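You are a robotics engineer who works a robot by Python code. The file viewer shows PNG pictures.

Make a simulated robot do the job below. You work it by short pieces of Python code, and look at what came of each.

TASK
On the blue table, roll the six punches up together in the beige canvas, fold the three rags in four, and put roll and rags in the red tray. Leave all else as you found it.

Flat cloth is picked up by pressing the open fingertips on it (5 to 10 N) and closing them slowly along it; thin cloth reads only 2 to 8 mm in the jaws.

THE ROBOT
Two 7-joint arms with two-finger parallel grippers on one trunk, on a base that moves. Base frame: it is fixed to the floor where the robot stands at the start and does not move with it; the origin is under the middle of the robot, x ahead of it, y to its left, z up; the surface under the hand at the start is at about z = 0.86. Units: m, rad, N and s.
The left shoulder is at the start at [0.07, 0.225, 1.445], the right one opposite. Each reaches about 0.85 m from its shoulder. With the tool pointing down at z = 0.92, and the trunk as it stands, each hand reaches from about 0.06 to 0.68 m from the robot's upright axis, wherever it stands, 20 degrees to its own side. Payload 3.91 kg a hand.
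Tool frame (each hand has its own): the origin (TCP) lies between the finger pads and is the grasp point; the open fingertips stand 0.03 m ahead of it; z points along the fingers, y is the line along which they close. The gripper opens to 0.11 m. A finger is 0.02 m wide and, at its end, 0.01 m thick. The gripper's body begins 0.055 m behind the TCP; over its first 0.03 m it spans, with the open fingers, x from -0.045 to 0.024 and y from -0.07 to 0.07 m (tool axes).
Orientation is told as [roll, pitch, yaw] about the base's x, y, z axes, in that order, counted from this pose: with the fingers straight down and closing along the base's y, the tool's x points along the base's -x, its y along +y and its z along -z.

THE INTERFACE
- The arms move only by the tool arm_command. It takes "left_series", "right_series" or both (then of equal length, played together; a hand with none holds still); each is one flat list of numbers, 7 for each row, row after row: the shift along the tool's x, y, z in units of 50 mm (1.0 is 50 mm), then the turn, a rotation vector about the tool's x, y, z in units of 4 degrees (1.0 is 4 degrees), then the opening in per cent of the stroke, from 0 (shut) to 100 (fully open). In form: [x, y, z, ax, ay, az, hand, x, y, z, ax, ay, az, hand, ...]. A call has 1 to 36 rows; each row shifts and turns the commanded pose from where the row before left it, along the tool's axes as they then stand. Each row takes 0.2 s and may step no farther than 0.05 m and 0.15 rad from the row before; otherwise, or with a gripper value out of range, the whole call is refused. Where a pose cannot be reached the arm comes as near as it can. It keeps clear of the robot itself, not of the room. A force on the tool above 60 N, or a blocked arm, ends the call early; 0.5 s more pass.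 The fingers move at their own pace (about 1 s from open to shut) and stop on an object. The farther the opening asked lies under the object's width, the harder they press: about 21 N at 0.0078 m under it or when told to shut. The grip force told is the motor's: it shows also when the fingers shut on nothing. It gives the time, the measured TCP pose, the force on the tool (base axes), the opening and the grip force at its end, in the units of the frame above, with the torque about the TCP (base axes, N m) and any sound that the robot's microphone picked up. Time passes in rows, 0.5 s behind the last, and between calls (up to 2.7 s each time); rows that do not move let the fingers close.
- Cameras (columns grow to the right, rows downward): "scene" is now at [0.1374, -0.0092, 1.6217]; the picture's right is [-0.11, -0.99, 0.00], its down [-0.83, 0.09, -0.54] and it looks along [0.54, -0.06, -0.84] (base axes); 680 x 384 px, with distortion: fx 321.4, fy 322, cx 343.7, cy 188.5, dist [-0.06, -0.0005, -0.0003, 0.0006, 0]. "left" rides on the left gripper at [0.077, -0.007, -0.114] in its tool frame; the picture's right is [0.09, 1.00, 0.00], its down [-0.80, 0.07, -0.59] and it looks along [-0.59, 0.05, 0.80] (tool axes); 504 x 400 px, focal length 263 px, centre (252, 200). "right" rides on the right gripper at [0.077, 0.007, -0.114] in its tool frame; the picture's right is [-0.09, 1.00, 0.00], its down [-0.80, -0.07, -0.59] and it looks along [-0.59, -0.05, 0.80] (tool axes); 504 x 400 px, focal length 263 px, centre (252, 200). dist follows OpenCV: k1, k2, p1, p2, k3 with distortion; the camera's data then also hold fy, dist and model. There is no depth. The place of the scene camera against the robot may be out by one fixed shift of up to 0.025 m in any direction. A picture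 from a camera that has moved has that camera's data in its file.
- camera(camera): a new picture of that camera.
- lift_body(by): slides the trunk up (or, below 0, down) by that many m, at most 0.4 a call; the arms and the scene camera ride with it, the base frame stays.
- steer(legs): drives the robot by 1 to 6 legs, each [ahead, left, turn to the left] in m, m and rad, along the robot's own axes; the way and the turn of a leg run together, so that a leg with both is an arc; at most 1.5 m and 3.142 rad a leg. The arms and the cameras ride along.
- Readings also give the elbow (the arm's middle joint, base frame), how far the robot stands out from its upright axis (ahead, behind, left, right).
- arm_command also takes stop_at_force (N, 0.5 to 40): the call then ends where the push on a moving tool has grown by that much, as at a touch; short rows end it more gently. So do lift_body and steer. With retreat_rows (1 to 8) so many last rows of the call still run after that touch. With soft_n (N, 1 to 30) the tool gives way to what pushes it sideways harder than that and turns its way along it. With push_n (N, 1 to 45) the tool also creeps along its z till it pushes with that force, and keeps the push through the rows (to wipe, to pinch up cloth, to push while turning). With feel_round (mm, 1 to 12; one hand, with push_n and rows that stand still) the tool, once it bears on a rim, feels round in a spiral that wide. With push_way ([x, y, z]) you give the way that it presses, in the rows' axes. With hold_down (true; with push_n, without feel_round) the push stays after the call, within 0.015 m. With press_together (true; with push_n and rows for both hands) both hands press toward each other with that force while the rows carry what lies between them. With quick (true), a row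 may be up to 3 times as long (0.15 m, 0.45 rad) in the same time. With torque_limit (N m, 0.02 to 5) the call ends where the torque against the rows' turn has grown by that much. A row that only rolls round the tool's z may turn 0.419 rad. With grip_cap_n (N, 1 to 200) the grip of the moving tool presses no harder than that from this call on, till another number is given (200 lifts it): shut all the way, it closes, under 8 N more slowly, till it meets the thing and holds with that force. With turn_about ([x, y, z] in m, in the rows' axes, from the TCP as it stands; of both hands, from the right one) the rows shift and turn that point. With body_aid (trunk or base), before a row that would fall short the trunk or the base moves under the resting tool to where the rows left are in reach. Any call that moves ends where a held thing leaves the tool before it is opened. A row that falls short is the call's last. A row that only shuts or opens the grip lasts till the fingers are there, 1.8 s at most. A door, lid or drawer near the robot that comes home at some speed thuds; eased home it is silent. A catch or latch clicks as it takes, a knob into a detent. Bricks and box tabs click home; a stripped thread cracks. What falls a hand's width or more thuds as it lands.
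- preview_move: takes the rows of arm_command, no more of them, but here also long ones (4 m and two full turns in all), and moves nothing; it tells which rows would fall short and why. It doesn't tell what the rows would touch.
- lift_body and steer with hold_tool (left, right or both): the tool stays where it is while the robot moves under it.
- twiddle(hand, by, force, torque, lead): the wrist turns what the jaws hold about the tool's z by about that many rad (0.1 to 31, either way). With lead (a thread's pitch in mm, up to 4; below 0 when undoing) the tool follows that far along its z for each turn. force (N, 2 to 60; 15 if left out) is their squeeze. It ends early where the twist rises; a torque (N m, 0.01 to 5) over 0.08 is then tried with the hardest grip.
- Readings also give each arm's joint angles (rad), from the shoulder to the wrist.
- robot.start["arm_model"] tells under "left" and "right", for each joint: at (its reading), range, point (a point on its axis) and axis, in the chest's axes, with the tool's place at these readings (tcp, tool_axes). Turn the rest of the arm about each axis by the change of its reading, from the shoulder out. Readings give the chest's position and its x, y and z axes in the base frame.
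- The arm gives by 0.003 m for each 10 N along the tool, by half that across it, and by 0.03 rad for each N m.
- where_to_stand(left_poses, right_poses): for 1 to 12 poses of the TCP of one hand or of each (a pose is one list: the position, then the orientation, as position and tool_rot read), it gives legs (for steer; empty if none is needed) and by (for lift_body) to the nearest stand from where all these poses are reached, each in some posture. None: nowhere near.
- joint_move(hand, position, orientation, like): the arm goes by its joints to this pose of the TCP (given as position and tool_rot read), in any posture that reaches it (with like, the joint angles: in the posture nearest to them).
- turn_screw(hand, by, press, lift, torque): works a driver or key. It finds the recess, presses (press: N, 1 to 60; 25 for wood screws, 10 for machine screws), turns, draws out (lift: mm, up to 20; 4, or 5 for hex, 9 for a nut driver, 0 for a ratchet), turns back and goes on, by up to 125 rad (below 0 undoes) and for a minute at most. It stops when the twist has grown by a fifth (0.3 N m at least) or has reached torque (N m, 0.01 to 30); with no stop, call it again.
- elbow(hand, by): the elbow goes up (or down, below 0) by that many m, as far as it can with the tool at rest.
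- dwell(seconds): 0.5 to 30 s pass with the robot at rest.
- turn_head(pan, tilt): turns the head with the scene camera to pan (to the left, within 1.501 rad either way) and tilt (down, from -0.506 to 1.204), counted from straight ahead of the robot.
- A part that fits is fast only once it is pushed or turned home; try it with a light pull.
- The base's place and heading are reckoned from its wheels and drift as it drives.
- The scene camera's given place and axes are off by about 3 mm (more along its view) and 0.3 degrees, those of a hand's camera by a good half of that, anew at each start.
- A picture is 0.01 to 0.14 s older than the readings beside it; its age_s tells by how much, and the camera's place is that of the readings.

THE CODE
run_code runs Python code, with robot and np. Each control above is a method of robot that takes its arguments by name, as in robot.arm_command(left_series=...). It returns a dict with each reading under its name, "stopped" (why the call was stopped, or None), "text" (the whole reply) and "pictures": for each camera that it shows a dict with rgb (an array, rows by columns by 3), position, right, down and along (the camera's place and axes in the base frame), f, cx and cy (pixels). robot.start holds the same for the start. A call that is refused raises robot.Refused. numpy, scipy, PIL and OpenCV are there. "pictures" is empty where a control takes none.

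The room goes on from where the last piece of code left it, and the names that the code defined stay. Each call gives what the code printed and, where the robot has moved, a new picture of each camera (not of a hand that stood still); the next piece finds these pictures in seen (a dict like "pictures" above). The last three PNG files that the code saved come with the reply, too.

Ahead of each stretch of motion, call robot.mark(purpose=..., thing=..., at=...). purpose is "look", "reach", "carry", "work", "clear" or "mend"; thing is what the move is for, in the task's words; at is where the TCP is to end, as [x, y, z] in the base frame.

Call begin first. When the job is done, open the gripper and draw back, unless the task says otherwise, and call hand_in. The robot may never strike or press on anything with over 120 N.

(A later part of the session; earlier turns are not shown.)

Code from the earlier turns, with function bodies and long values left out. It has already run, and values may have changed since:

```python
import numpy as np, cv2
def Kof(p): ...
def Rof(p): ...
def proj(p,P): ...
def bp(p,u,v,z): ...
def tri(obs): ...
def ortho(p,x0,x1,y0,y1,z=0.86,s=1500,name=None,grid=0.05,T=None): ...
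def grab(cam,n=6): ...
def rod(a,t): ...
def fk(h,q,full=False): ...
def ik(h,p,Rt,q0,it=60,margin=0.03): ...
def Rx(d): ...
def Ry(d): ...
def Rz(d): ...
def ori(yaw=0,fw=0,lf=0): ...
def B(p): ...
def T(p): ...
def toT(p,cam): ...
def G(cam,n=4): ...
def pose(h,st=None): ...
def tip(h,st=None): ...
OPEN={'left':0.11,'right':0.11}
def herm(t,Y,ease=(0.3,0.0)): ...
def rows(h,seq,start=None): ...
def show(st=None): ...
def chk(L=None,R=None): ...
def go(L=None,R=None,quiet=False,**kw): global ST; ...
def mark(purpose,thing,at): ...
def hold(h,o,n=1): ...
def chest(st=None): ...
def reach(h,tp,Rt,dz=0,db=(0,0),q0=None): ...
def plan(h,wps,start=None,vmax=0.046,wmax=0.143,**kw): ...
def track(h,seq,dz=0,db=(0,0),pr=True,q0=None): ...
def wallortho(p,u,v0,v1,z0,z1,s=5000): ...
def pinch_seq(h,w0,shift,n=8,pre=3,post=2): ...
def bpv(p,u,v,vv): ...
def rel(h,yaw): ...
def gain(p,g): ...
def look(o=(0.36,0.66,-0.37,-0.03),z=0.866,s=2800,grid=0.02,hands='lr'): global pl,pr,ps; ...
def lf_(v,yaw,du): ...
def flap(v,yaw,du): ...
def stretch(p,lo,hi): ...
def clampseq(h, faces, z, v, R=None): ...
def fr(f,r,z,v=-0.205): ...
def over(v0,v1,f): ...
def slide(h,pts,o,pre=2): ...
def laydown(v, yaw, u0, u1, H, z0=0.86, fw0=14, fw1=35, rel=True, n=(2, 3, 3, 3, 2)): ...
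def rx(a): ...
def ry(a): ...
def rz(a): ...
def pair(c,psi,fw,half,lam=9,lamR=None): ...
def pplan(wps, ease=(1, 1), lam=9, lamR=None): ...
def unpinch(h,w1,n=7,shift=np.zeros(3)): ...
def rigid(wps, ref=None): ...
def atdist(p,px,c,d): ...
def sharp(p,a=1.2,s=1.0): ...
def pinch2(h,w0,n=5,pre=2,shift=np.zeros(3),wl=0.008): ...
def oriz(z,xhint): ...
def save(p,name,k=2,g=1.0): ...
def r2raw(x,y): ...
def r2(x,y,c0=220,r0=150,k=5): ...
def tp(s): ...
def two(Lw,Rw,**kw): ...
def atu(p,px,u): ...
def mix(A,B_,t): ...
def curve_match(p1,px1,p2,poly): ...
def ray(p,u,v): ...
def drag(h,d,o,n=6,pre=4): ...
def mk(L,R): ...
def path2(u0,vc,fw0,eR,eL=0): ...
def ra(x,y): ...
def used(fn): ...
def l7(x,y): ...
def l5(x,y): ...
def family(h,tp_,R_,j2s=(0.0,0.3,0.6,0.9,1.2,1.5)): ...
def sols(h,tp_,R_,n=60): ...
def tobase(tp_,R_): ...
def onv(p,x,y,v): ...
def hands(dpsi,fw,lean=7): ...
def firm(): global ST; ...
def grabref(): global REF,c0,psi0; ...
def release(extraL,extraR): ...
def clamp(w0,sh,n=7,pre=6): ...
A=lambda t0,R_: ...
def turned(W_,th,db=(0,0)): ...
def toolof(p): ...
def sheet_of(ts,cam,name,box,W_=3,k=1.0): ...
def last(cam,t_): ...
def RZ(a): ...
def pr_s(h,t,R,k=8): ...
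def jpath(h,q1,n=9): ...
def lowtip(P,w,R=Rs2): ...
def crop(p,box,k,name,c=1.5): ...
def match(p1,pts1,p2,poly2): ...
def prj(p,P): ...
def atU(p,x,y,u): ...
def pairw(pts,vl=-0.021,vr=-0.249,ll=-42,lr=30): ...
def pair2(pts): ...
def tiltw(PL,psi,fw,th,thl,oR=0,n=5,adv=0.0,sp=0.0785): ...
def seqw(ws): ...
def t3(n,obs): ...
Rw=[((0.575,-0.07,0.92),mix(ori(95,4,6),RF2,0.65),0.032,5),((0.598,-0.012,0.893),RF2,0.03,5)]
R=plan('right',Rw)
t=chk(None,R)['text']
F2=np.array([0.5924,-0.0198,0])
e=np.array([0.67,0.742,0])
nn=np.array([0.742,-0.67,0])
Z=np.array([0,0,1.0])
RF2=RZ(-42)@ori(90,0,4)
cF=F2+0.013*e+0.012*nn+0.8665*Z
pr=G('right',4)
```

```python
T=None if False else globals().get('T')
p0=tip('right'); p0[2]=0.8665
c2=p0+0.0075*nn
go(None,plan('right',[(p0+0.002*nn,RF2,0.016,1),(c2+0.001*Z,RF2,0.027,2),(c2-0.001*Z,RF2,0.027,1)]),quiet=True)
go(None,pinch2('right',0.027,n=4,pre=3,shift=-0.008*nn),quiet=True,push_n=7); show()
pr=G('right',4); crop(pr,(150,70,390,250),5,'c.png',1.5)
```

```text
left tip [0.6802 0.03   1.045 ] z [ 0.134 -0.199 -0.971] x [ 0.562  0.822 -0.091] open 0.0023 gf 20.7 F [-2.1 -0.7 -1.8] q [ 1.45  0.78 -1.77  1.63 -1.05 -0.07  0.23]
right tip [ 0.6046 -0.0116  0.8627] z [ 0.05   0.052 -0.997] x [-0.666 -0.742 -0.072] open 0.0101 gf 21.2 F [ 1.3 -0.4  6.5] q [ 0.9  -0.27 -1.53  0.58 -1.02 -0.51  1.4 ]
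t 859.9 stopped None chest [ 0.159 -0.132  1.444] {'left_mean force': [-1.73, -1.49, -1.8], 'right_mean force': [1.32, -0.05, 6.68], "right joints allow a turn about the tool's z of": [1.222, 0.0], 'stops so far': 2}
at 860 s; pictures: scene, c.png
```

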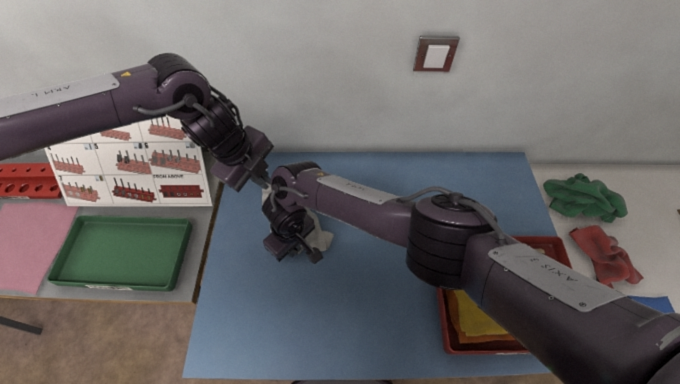

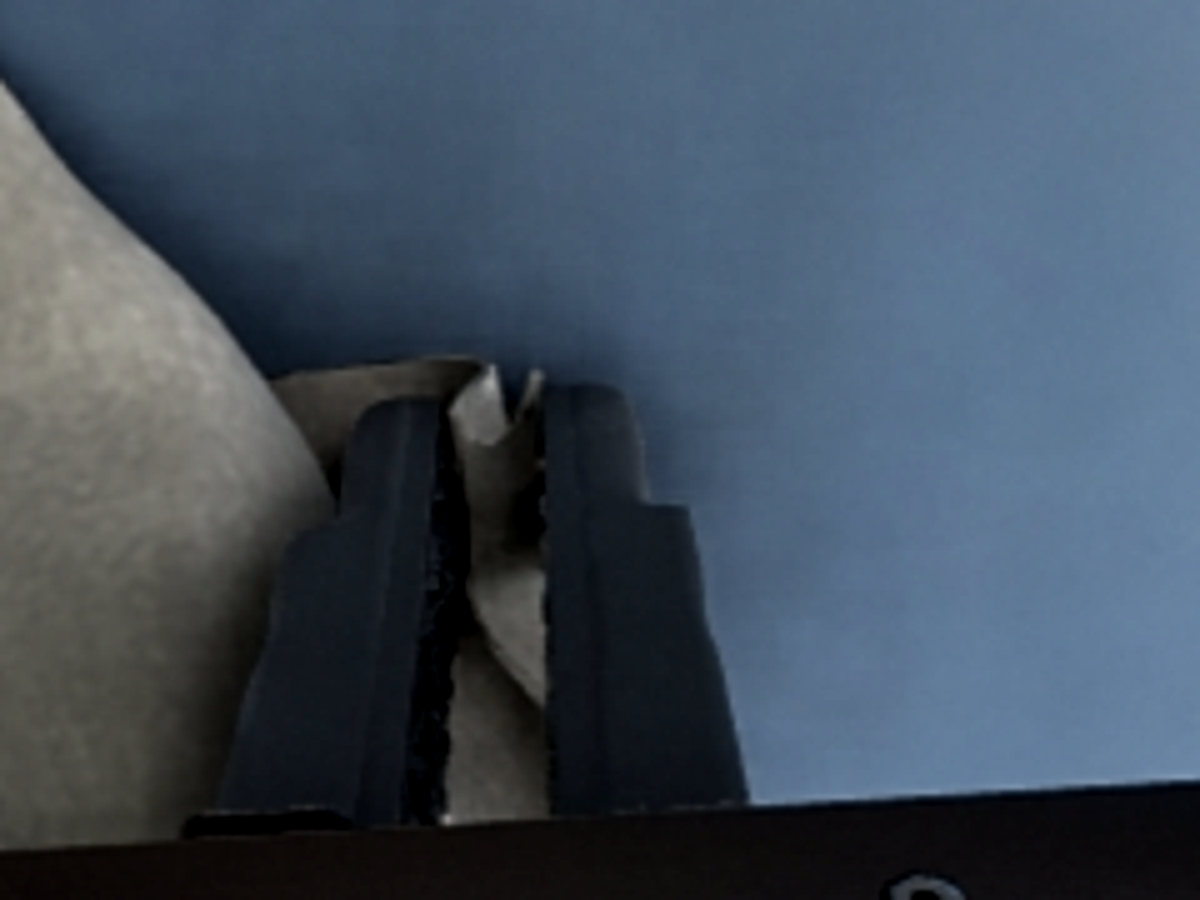

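```python
OPEN['right']=0.0
Lw=[((0.68,0.03,1.045),ori(-123,8,-12),0,2),((0.665,0.015,1.05),ori(-108,10,-10),0,5),((0.64,-0.012,1.05),ori(-90,12,-8),0,8)]
Rw=[((0.604,-0.016,0.878),RF2,0,2),((0.605,-0.09,0.94),RZ(-25)@ori(90,5,6),0,5),((0.64,-0.25,1.05),ori(90,12,8),0,8)]
L=plan('left',Lw); R=plan('right',Rw); t=chk(L,R)['text']; print('short' in t, np.round(np.array(track('right',R,pr=False))[-1],2), np.round(np.array(track('left',L,pr=False))[-1],2))
if 'short' not in t:
    mark('mend','white rag (hang it from its first fold)',(0.64,-0.13,1.05))
    go(L,R,quiet=True); show()
    ps=G('scene',6); pl=G('left',4); pr=G('right',4)
    crop(ps,(250,160,430,270),7,'a.png',1.4); crop(pl,(130,0,380,250),4,'b.png',1.3); crop(pr,(130,0,380,250),4,'c.png',1.3)
```

```text
left 15 rows; max step 0.006 m 0.061 rad
right 15 rows; max step 0.030 m 0.079 rad
every row is in reach
False [ 1.18  0.73 -1.44  1.79 -1.25 -0.41  0.95  0.  ] [ 1.38  0.74 -1.69  1.81 -1.13 -0.31  1.02  0.08]
left tip [ 0.6398 -0.013   1.05  ] z [ 0.214 -0.142 -0.967] x [ 0.003  0.99  -0.144] open 0.0023 gf 21.2 F [-0.1 -0.4 -0.7] q [ 1.36  0.76 -1.66  1.83 -1.13 -0.33  1.01]
right tip [ 0.6391 -0.2514  1.0468] z [ 0.203  0.139 -0.969] x [-0.004 -0.99  -0.143] open 0.0101 gf 21.1 F [ 0.5 -0.8 -0.1] q [ 1.14  0.74 -1.39  1.79 -1.28 -0.43  0.94]
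t 863.9 stopped None chest [ 0.159 -0.134  1.444] {"left joints allow a turn about the tool's z of": [4.363, -2.094], "right joints allow a turn about the tool's z of": [2.094, -4.363], 'stops so far': 2}
at 864 s; pictures: scene, right, left, a.png, b.png, c.png
```

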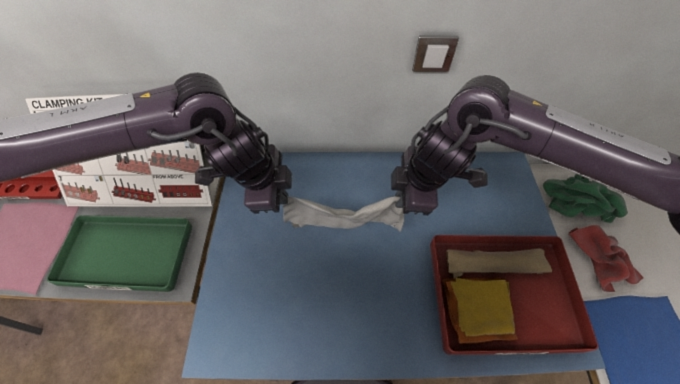

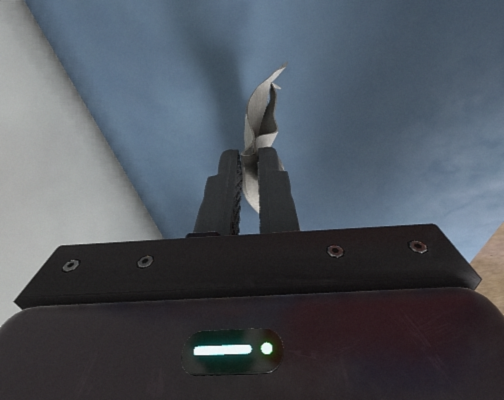

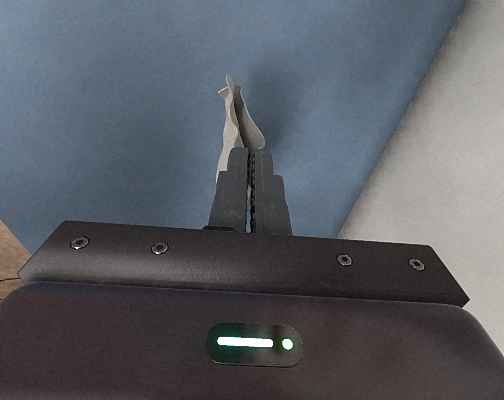

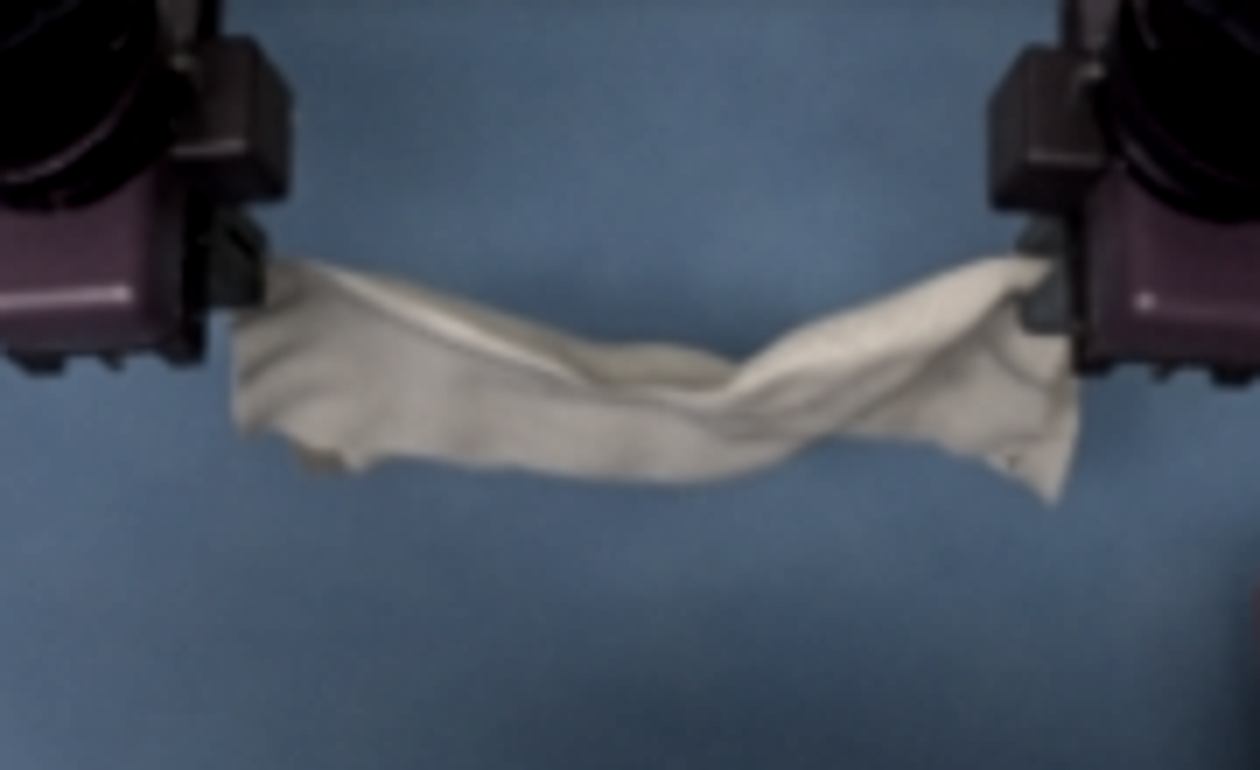

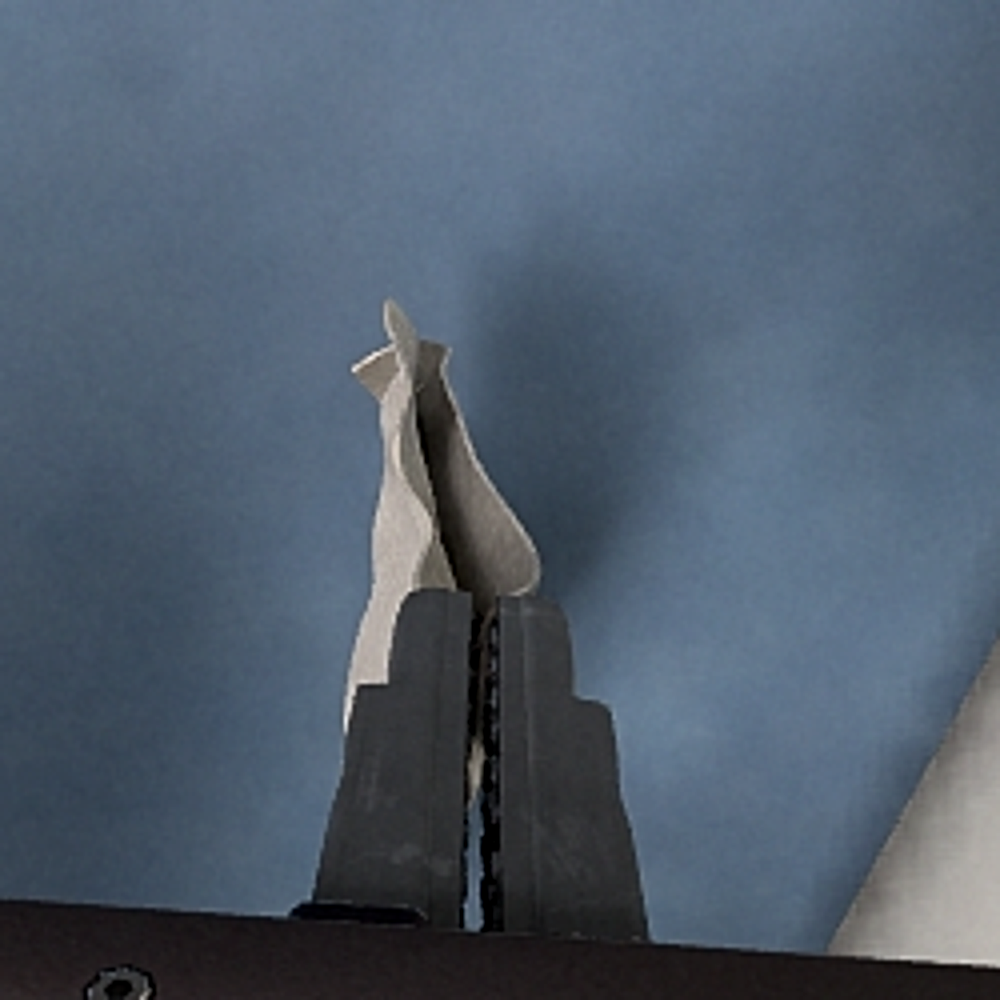

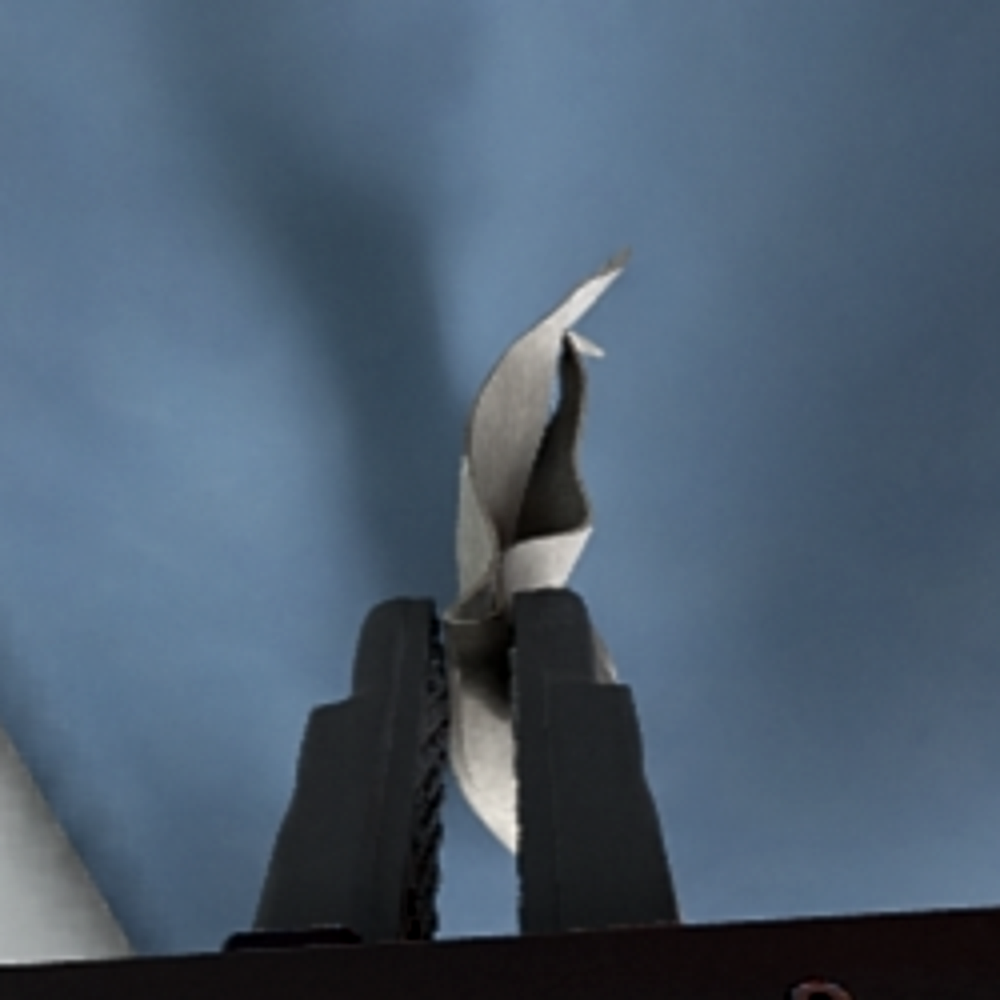

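```python
pts=[(0.60,-0.095,1.04,0,12,-8,8,0.246,0,3),(0.52,-0.03,1.012,0,10,-8,8,0.25,0,6),(0.505,-0.022,0.995,0,8,-8,8,0.25,0,2),(0.515,-0.02,0.98,0,5,-8,8,0.25,0,2),(0.56,-0.02,0.962,0,0,-8,8,0.25,0,4),(0.60,-0.02,0.933,0,-5,-8,8,0.25,0,4),(0.635,-0.02,0.90,0,-9,-8,8,0.25,0,3),(0.66,-0.02,0.876,0,-10,-8,8,0.25,0,3)]
L,R=pair2(pts); t=chk(L,R)['text']; print(len(L),'short' in t)
tl=np.array(track('left',L,pr=False)); tr=np.array(track('right',R,pr=False))
print(np.round(tl[[10,-1]],2),np.round(tr[[10,-1]],2),tl[:,5].min(),tr[:,5].min())
```

```text
left 27 rows; max step 0.021 m 0.027 rad
right 27 rows; max step 0.019 m 0.027 rad
every row is in reach
27 False
[[ 1.2   1.26 -1.8   2.14 -0.91 -0.4   0.73  0.15]
 [ 1.16  0.44 -1.87  0.79 -1.07  0.24  0.4   0.04]] [[ 1.    0.47 -1.53  1.92 -1.32 -0.67  1.31  0.14]
 [ 1.06 -0.22 -1.69  0.2  -1.18  0.1   0.41  0.25]] -0.40568135501629754 -0.669363760524891
at 864 s; pictures: scene
```

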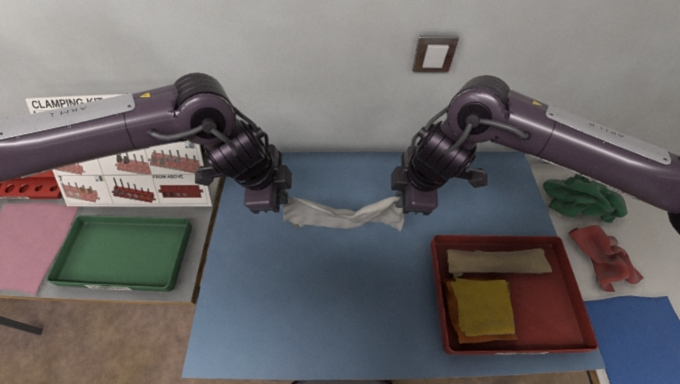

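```python
pts=[(0.60,-0.095,1.04,0,12,-8,8,0.246,0,3),(0.515,-0.03,1.012,0,10,-8,8,0.25,0,6),(0.497,-0.022,0.995,0,8,-8,8,0.25,0,2),(0.505,-0.02,0.98,0,6,-8,8,0.25,0,2),(0.55,-0.02,0.962,0,3,-8,8,0.25,0,4),(0.59,-0.02,0.933,0,0,-8,9,0.25,0,4),(0.625,-0.02,0.90,0,-3,-8,10,0.25,0,3),(0.65,-0.02,0.877,0,-4,-8,11,0.25,0,3)]
L,R=pair2(pts)
mark('mend','white rag (lay it flat, folded in half)',(0.65,-0.02,0.877))
go(L,R,quiet=True); show()
look(o=(0.47,0.72,-0.20,0.16),z=0.866,s=3000,hands='lr')
```

```text
left tip [0.6511 0.1057 0.8767] z [-0.068 -0.142 -0.988] x [-0.002  0.99  -0.143] open 0.0023 gf 20.6 F [-0.1  0.7 -0.3] q [ 1.14  0.62 -1.83  1.1  -0.96  0.07  0.49]
right tip [ 0.651  -0.1439  0.8768] z [-0.071  0.19  -0.979] x [ 0.005 -0.982 -0.191] open 0.0101 gf 21.0 F [-1.1 -0.8  1.3] q [ 1.07  0.13 -1.7   0.87 -1.02 -0.06  0.68]
t 870.9 stopped None chest [ 0.16  -0.132  1.444] {"left joints allow a turn about the tool's z of": [3.84, -5.76], "right joints allow a turn about the tool's z of": [3.665, -4.363], 'stops so far': 2}
at 871 s; pictures: scene, right, left, o.png, l.png, r.png
```

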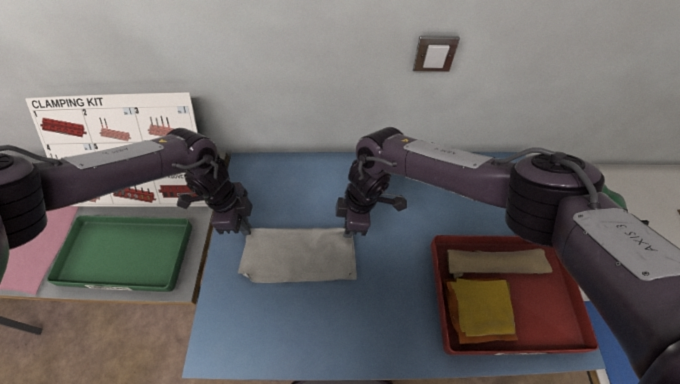

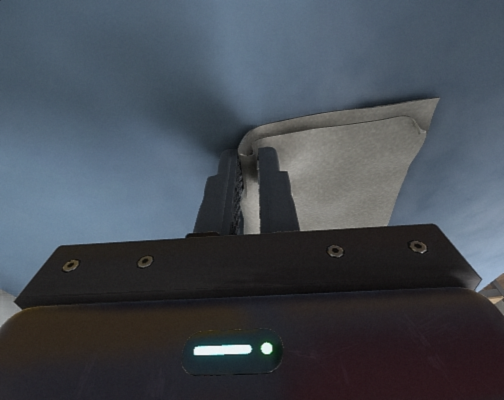

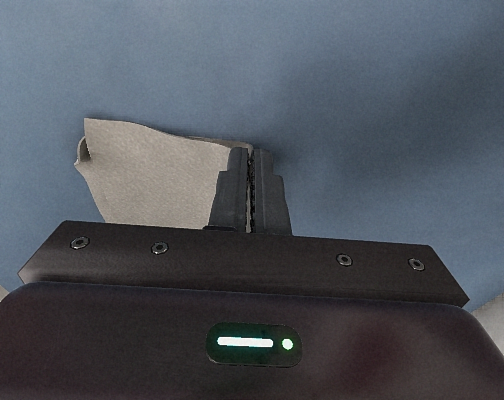

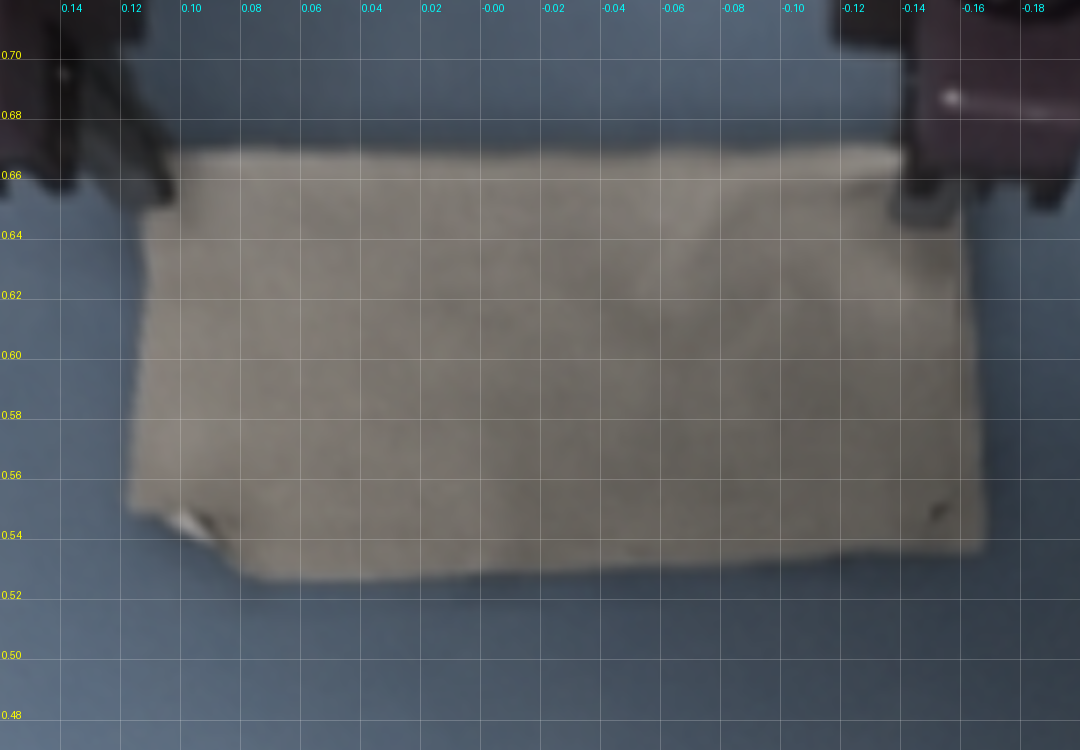

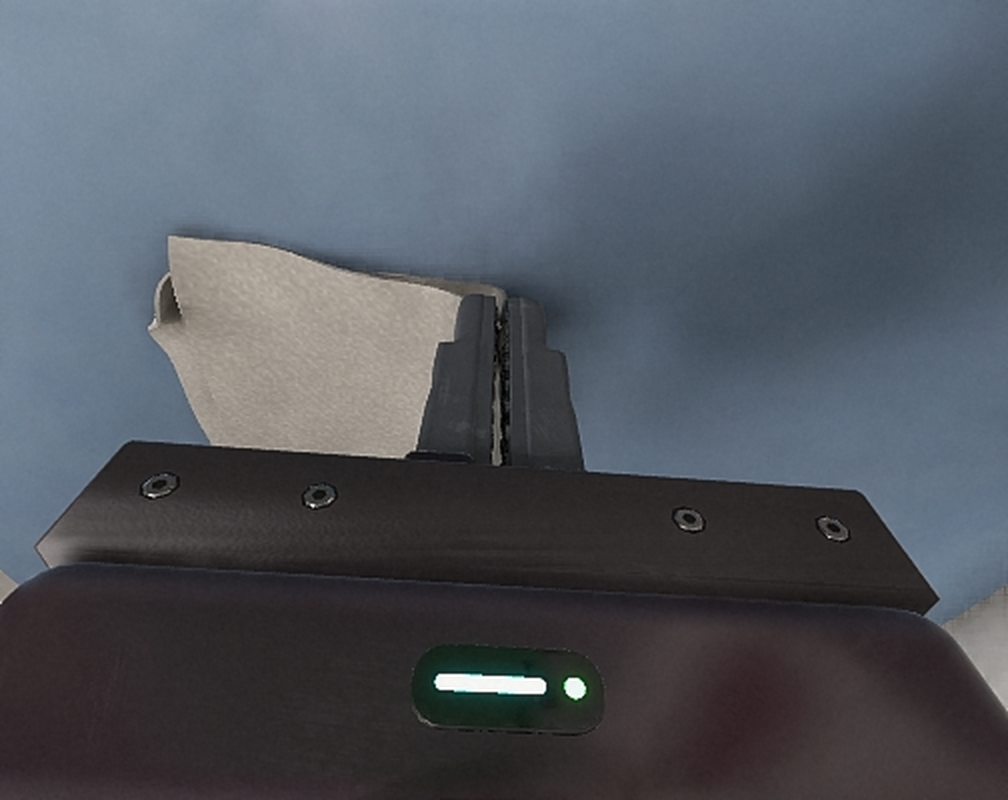

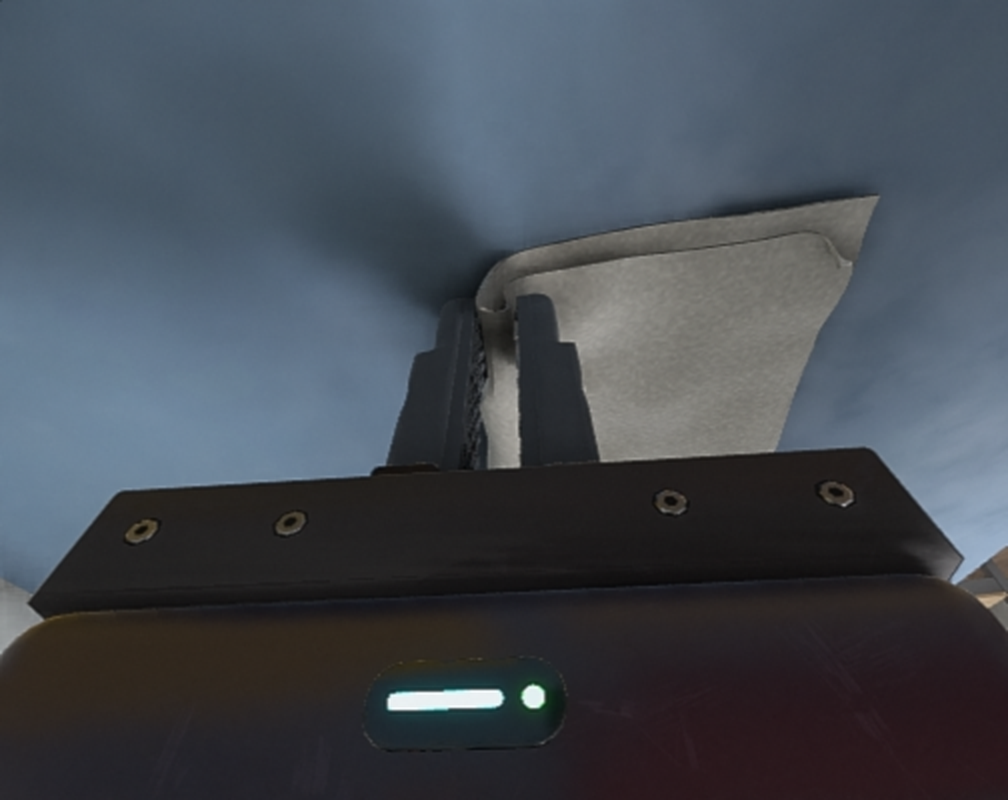

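```python
BA=np.array([0.148,-0.135,0])
def moved(ws,th,db):
    Q=RZ(-th); return [(BA+Q@(np.array(w[0])-BA-np.array([db[0],db[1],0])),Q@w[1])+tuple(w[2:]) for w in ws]
def pairW(pts):
    Lw=[];Rw=[]
    for u,v,z,psi,fw,ll,lr,sp,o,n in pts:
        Q=RZ(psi); c=np.array([u,v,z])
        Lw.append((c+Q@np.array([0,sp/2,0]),Q@ori(-90,fw,ll),o,n)); Rw.append((c+Q@np.array([0,-sp/2,0]),Q@ori(90,fw,lr),o,n))
    return Lw,Rw
vm=-0.592
tray=[(0.585,vm,1.20,0,18,-10,4,0.105,0,12),(0.58,vm,1.165,0,18,-10,4,0.105,0,3),(0.52,vm,1.12,0,18,-10,4,0.105,0,4),(0.45,vm,1.06,0,16,-10,4,0.105,0,4),(0.39,vm,0.995,0,10,-10,4,0.105,0,4),(0.43,vm,0.97,0,0,-10,4,0.105,0,3),(0.48,vm,0.935,0,-10,-10,4,0.105,0,3),(0.515,vm,0.885,0,-18,-10,4,0.105,0,3)]
Lw,Rw=pairW(tray)
for th,db in [(-15.5,(-0.029,-0.212)),(-22,(-0.04,-0.20))]:
    Lm,Rm=moved(Lw,th,db),moved(Rw,th,db)
    L=plan('left',Lm); R=plan('right',Rm)
    tl=np.array(track('left',L,pr=False)); tr=np.array(track('right',R,pr=False))
    print(th,len(L),len(R),np.round(Lm[0][0],3),np.round(Lm[4][0],3))
    print(np.round(tl[[-25,-18,-10,-1]],2)); print(np.round(tr[[-25,-18,-10,-1]],2))
```

```text
-15.5 38 36 [ 0.648 -0.196  1.2  ] [ 0.461 -0.248  0.995]
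[[ 1.72  0.13 -1.62  1.64 -1.44 -0.2   1.8   0.07]
 [ 1.59  0.05 -1.73  1.75 -1.38 -0.37  1.98  0.  ]
 [ 1.32 -0.11 -1.93  1.72 -1.21 -0.53  2.09  0.  ]
 [ 1.16 -0.11 -2.02  0.8  -0.94  0.31  1.25  0.14]]
[[ 1.57  0.87 -1.45  1.88 -1.41 -0.12  0.73  0.04]
 [ 1.41  1.04 -1.53  2.1  -1.24 -0.29  0.73  0.01]
 [ 1.12  1.21 -1.74  2.2  -0.95 -0.5   0.54  0.3 ]
 [ 1.14  0.3  -1.82  0.83 -1.3   0.09  0.28  0.16]]
-22 37 36 [ 0.667 -0.146  1.2  ] [ 0.486 -0.219  0.995]
[[ 1.74  0.25 -1.64  1.69 -1.44 -0.19  1.85  0.08]
 [ 1.6   0.16 -1.74  1.79 -1.38 -0.36  2.03  0.  ]
 [ 1.34 -0.02 -1.93  1.75 -1.21 -0.53  2.14  0.  ]
 [ 1.18  0.02 -2.    0.9  -0.91  0.29  1.31  0.09]]
[[ 1.59  0.68 -1.48  1.71 -1.38 -0.1   0.64  0.04]
 [ 1.43  0.86 -1.55  1.94 -1.23 -0.26  0.65  0.01]
 [ 1.18  1.04 -1.73  2.08 -1.01 -0.44  0.52  0.28]
 [ 1.12 -0.07 -1.97  0.32 -1.33  0.27  0.06  0.16]]
at 871 s; pictures: none, as the robot has not moved
```

```python
RLp=ori(-180,3,-4); RRs=ori(0,0,55)
a_,b_=pairW([(0.652,-0.02,0.875,0,-3,-8,11,0.247,0.02,2),(0.662,-0.02,0.877,0,-1,-8,11,0.247,0.022,2),(0.675,-0.02,0.886,0,2,-8,11,0.247,0.022,2),(0.678,-0.02,0.915,0,4,-8,12,0.247,0.025,2)])
Lw=a_+[((0.665,0.0,0.93),ori(-130,4,-6),0.03,6),((0.645,-0.135,0.91),RLp,0.036,8)]
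Rw=b_+[((0.64,-0.20,0.935),mix(ori(90,4,12),RRs,0.45),0.03,6),((0.595,-0.215,0.915),RRs,0.034,8)]
L=plan('left',Lw); R=plan('right',Rw); t=chk(L,R)['text']; print(len(L),len(R),'short' in t)
print(np.round(np.array(track('left',L,pr=False))[[7,-1]],2)); print(np.round(np.array(track('right',R,pr=False))[[7,-1]],2))
```

```text
left 23 rows; max step 0.021 m 0.124 rad
right 23 rows; max step 0.015 m 0.138 rad
every row is in reach
23 23 False
[[ 1.2   0.71 -1.79  1.26 -0.91 -0.05  0.54  0.19]
 [ 1.33  0.06 -2.1   1.14 -0.89 -0.03 -0.43  0.24]]
[[ 1.12  0.24 -1.67  1.07 -0.97 -0.18  0.75  0.  ]
 [ 0.54  0.68 -1.04  1.19 -0.9   0.38  1.69  0.01]]
at 871 s; pictures: scene
```

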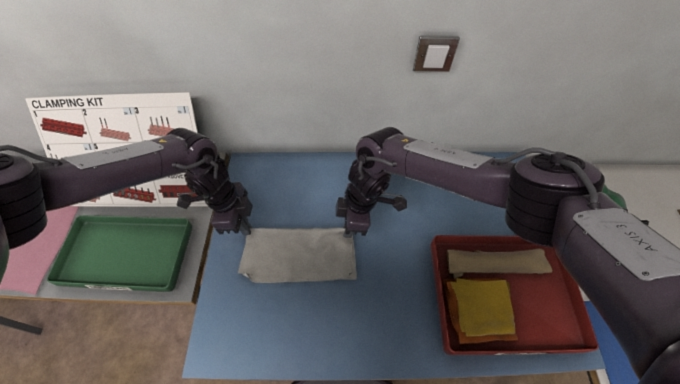

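```python
Rw[-1]=((0.595,-0.20,0.915),RRs,0.034,8)
L=plan('left',Lw); R=plan('right',Rw)
mark('reach','white rag (right end, for the second fold)',(0.62,-0.16,0.91))
go(L,R,quiet=True); show()
ps=G('scene',6); pl=G('left',6); pr=G('right',6); plG,prG=pl,pr
crop(pl,(60,60,400,250),4,'b.png',1.4); crop(pr,(130,0,504,250),3,'c.png',1.4)
```

```text
left tip [ 0.6438 -0.1351  0.9095] z [ 0.045 -0.065 -0.997] x [ 0.999 -0.001  0.045] open 0.0354 gf 0.0 F [-0.  -0.1 -1.8] q [ 1.34  0.07 -2.11  1.16 -0.9  -0.02 -0.42]
right tip [ 0.5942 -0.2006  0.9154] z [-0.002  0.82  -0.572] x [-1.    -0.001  0.002] open 0.0342 gf 0.0 F [ 1.2 -1.7  1.9] q [ 0.52  0.66 -1.03  1.22 -0.9   0.34  1.7 ]
t 876.7 stopped None chest [ 0.159 -0.135  1.444] {"left joints allow a turn about the tool's z of": [2.967, -5.585], "right joints allow a turn about the tool's z of": [1.745, -5.585], 'stops so far': 2}
at 877 s; pictures: scene, right, left, b.png, c.png
```

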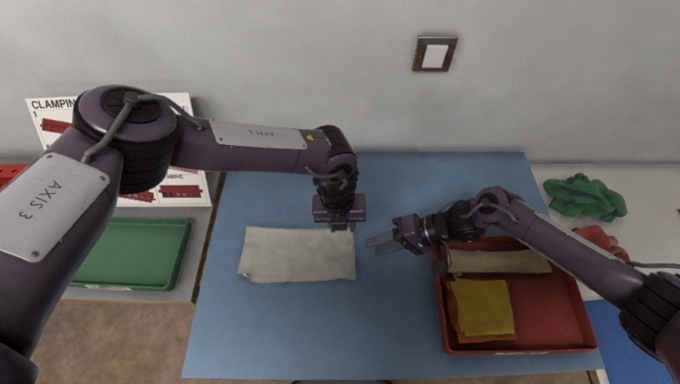

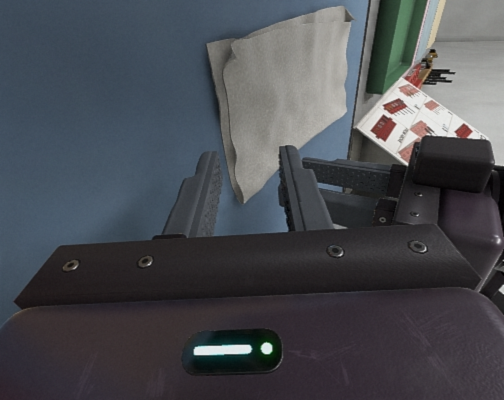

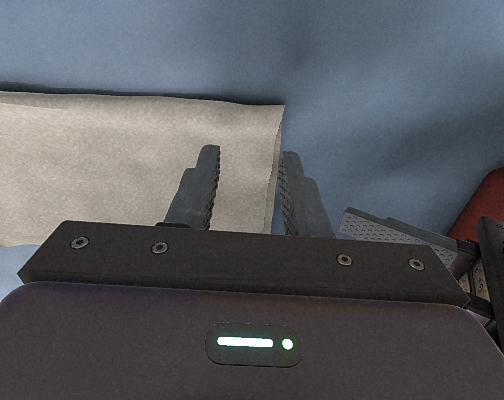

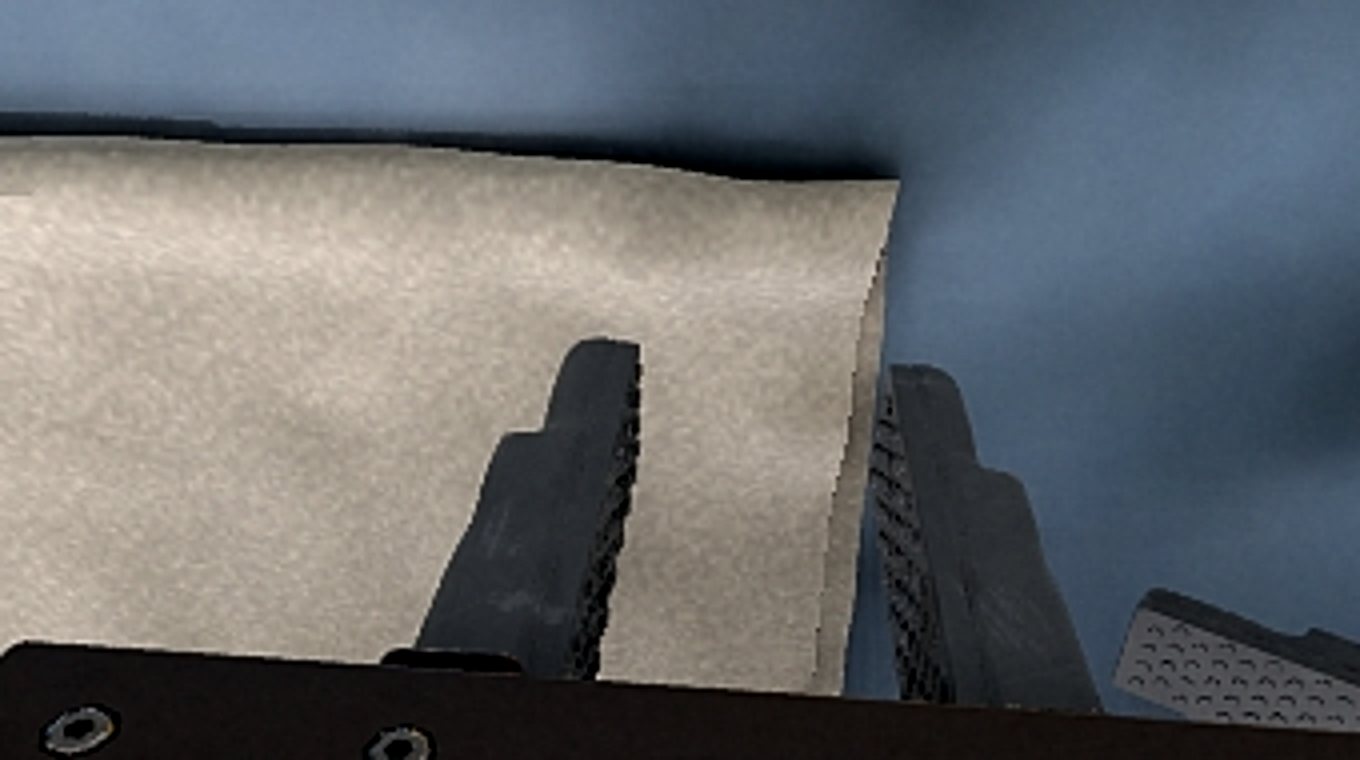

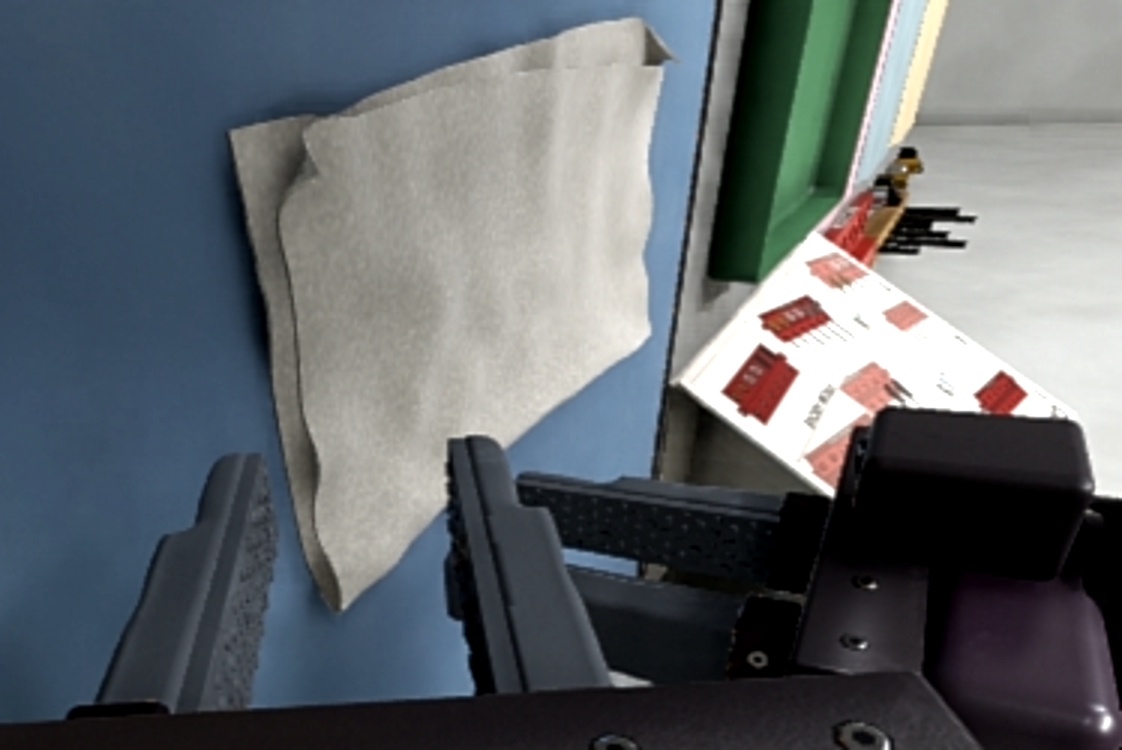

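```python
t3('F2',[(pl,284.7,105),(pr,243.5,204)])
for nm,(x,y) in dict(F2=(284.7,105),lo1=(281,140),lo2=(276.5,180),lo3=(270,232),up1=(274.5,140),up2=(269,180),fe=(240,104),fe2=(160,96)).items(): print(nm,np.round(bp(pl,x,y,0.865),4))
for nm,(x,y,z) in dict(lc=(206.5,43.5,0.863),uc=(231.5,43.5,0.868),ub=(235,58,0.865),uh=(223,72,0.866),lh=(217,95,0.863),lh2=(224,150,0.863)).items(): print(nm,np.round(bp(pr,x,y,z),4))
```

```text
F2 [ 0.6702 -0.1598  0.8699] 1.4
F2 [ 0.6682 -0.16    0.865 ]
lo1 [ 0.642  -0.1612  0.865 ]
lo2 [ 0.6065 -0.1625  0.865 ]
lo3 [ 0.5485 -0.1641  0.865 ]
up1 [ 0.6417 -0.1561  0.865 ]
up2 [ 0.6062 -0.1561  0.865 ]
fe [ 0.6668 -0.128   0.865 ]
fe2 [ 0.6684 -0.0732  0.865 ]
lc [ 0.5349 -0.1679  0.863 ]
uc [ 0.5376 -0.148   0.868 ]
ub [ 0.5477 -0.1422  0.865 ]
uh [ 0.5539 -0.159   0.866 ]
lh [ 0.5683 -0.1658  0.863 ]
lh2 [ 0.6118 -0.1681  0.863 ]
at 877 s; pictures: none, as the robot has not moved
```

```python
RLp=ori(-180,1,0); cF=np.array([0.6545,-0.1465,0.8665])
mark('reach','white rag (fold corner of the right end)',cF)
go(plan('left',[(cF+0.012*Z,RLp,0.039,3),(cF,RLp,0.039,2)]),None,quiet=True)
go(pinch2('left',0.039,n=6,pre=3,shift=np.array([0,-0.010,0])),None,quiet=True,push_n=9); show()
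s_=[0,0,0,0,0,0,3.0, 0,0,-0.07,0,0,0,0, 0,0,0,0,0,0,0, 0,0,0,0,0,0,0]
ST=robot.arm_command(left_series=s_); OPEN['left']=0.0; show()
pl=G('left',4); pr=G('right',4); crop(pl,(160,90,340,240),6,'b.png',1.3); crop(pr,(180,0,400,240),5,'c.png',1.4)
```

```text
left tip [ 0.6565 -0.1537  0.862 ] z [ 0.024  0.004 -1.   ] x [1.    0.004 0.024] open 0.007 gf 11.5 F [0.  2.7 8.3] q [ 1.19 -0.18 -2.19  0.71 -0.92  0.1  -0.52]
right tip [ 0.5938 -0.2006  0.9156] z [-0.003  0.82  -0.572] x [-1.    -0.002  0.002] open 0.0342 gf 0.1 F [ 0.9 -1.2  2. ] q [ 0.53  0.66 -1.03  1.22 -0.9   0.34  1.7 ]
t 881.3 stopped None chest [ 0.158 -0.135  1.444] {'left_mean force': [-0.89, 2.64, 8.4], 'right_mean force': [1.44, -0.74, 1.96], "left joints allow a turn about the tool's z of": [2.793, -5.236], 'stops so far': 2}
left tip [ 0.6555 -0.1553  0.8622] z [ 0.023  0.002 -1.   ] x [1.    0.004 0.023] open 0.0051 gf 20.8 F [0.9 1.4 1.1] q [ 1.19 -0.18 -2.18  0.72 -0.92  0.1  -0.51]
right tip [ 0.5941 -0.2009  0.9155] z [-0.003  0.82  -0.572] x [-1.    -0.002  0.002] open 0.0342 gf 0.1 F [ 1.3 -1.1  2.1] q [ 0.52  0.66 -1.03  1.22 -0.9   0.34  1.7 ]
t 882.5 stopped None chest [ 0.159 -0.136  1.444] {'left_mean force': [0.51, 1.43, 1.07], 'right_mean force': [1.55, -0.58, 2.06], "left joints allow a turn about the tool's z of": [2.793, -5.236], 'stops so far': 2}
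at 883 s; pictures: scene, left, b.png, c.png
```

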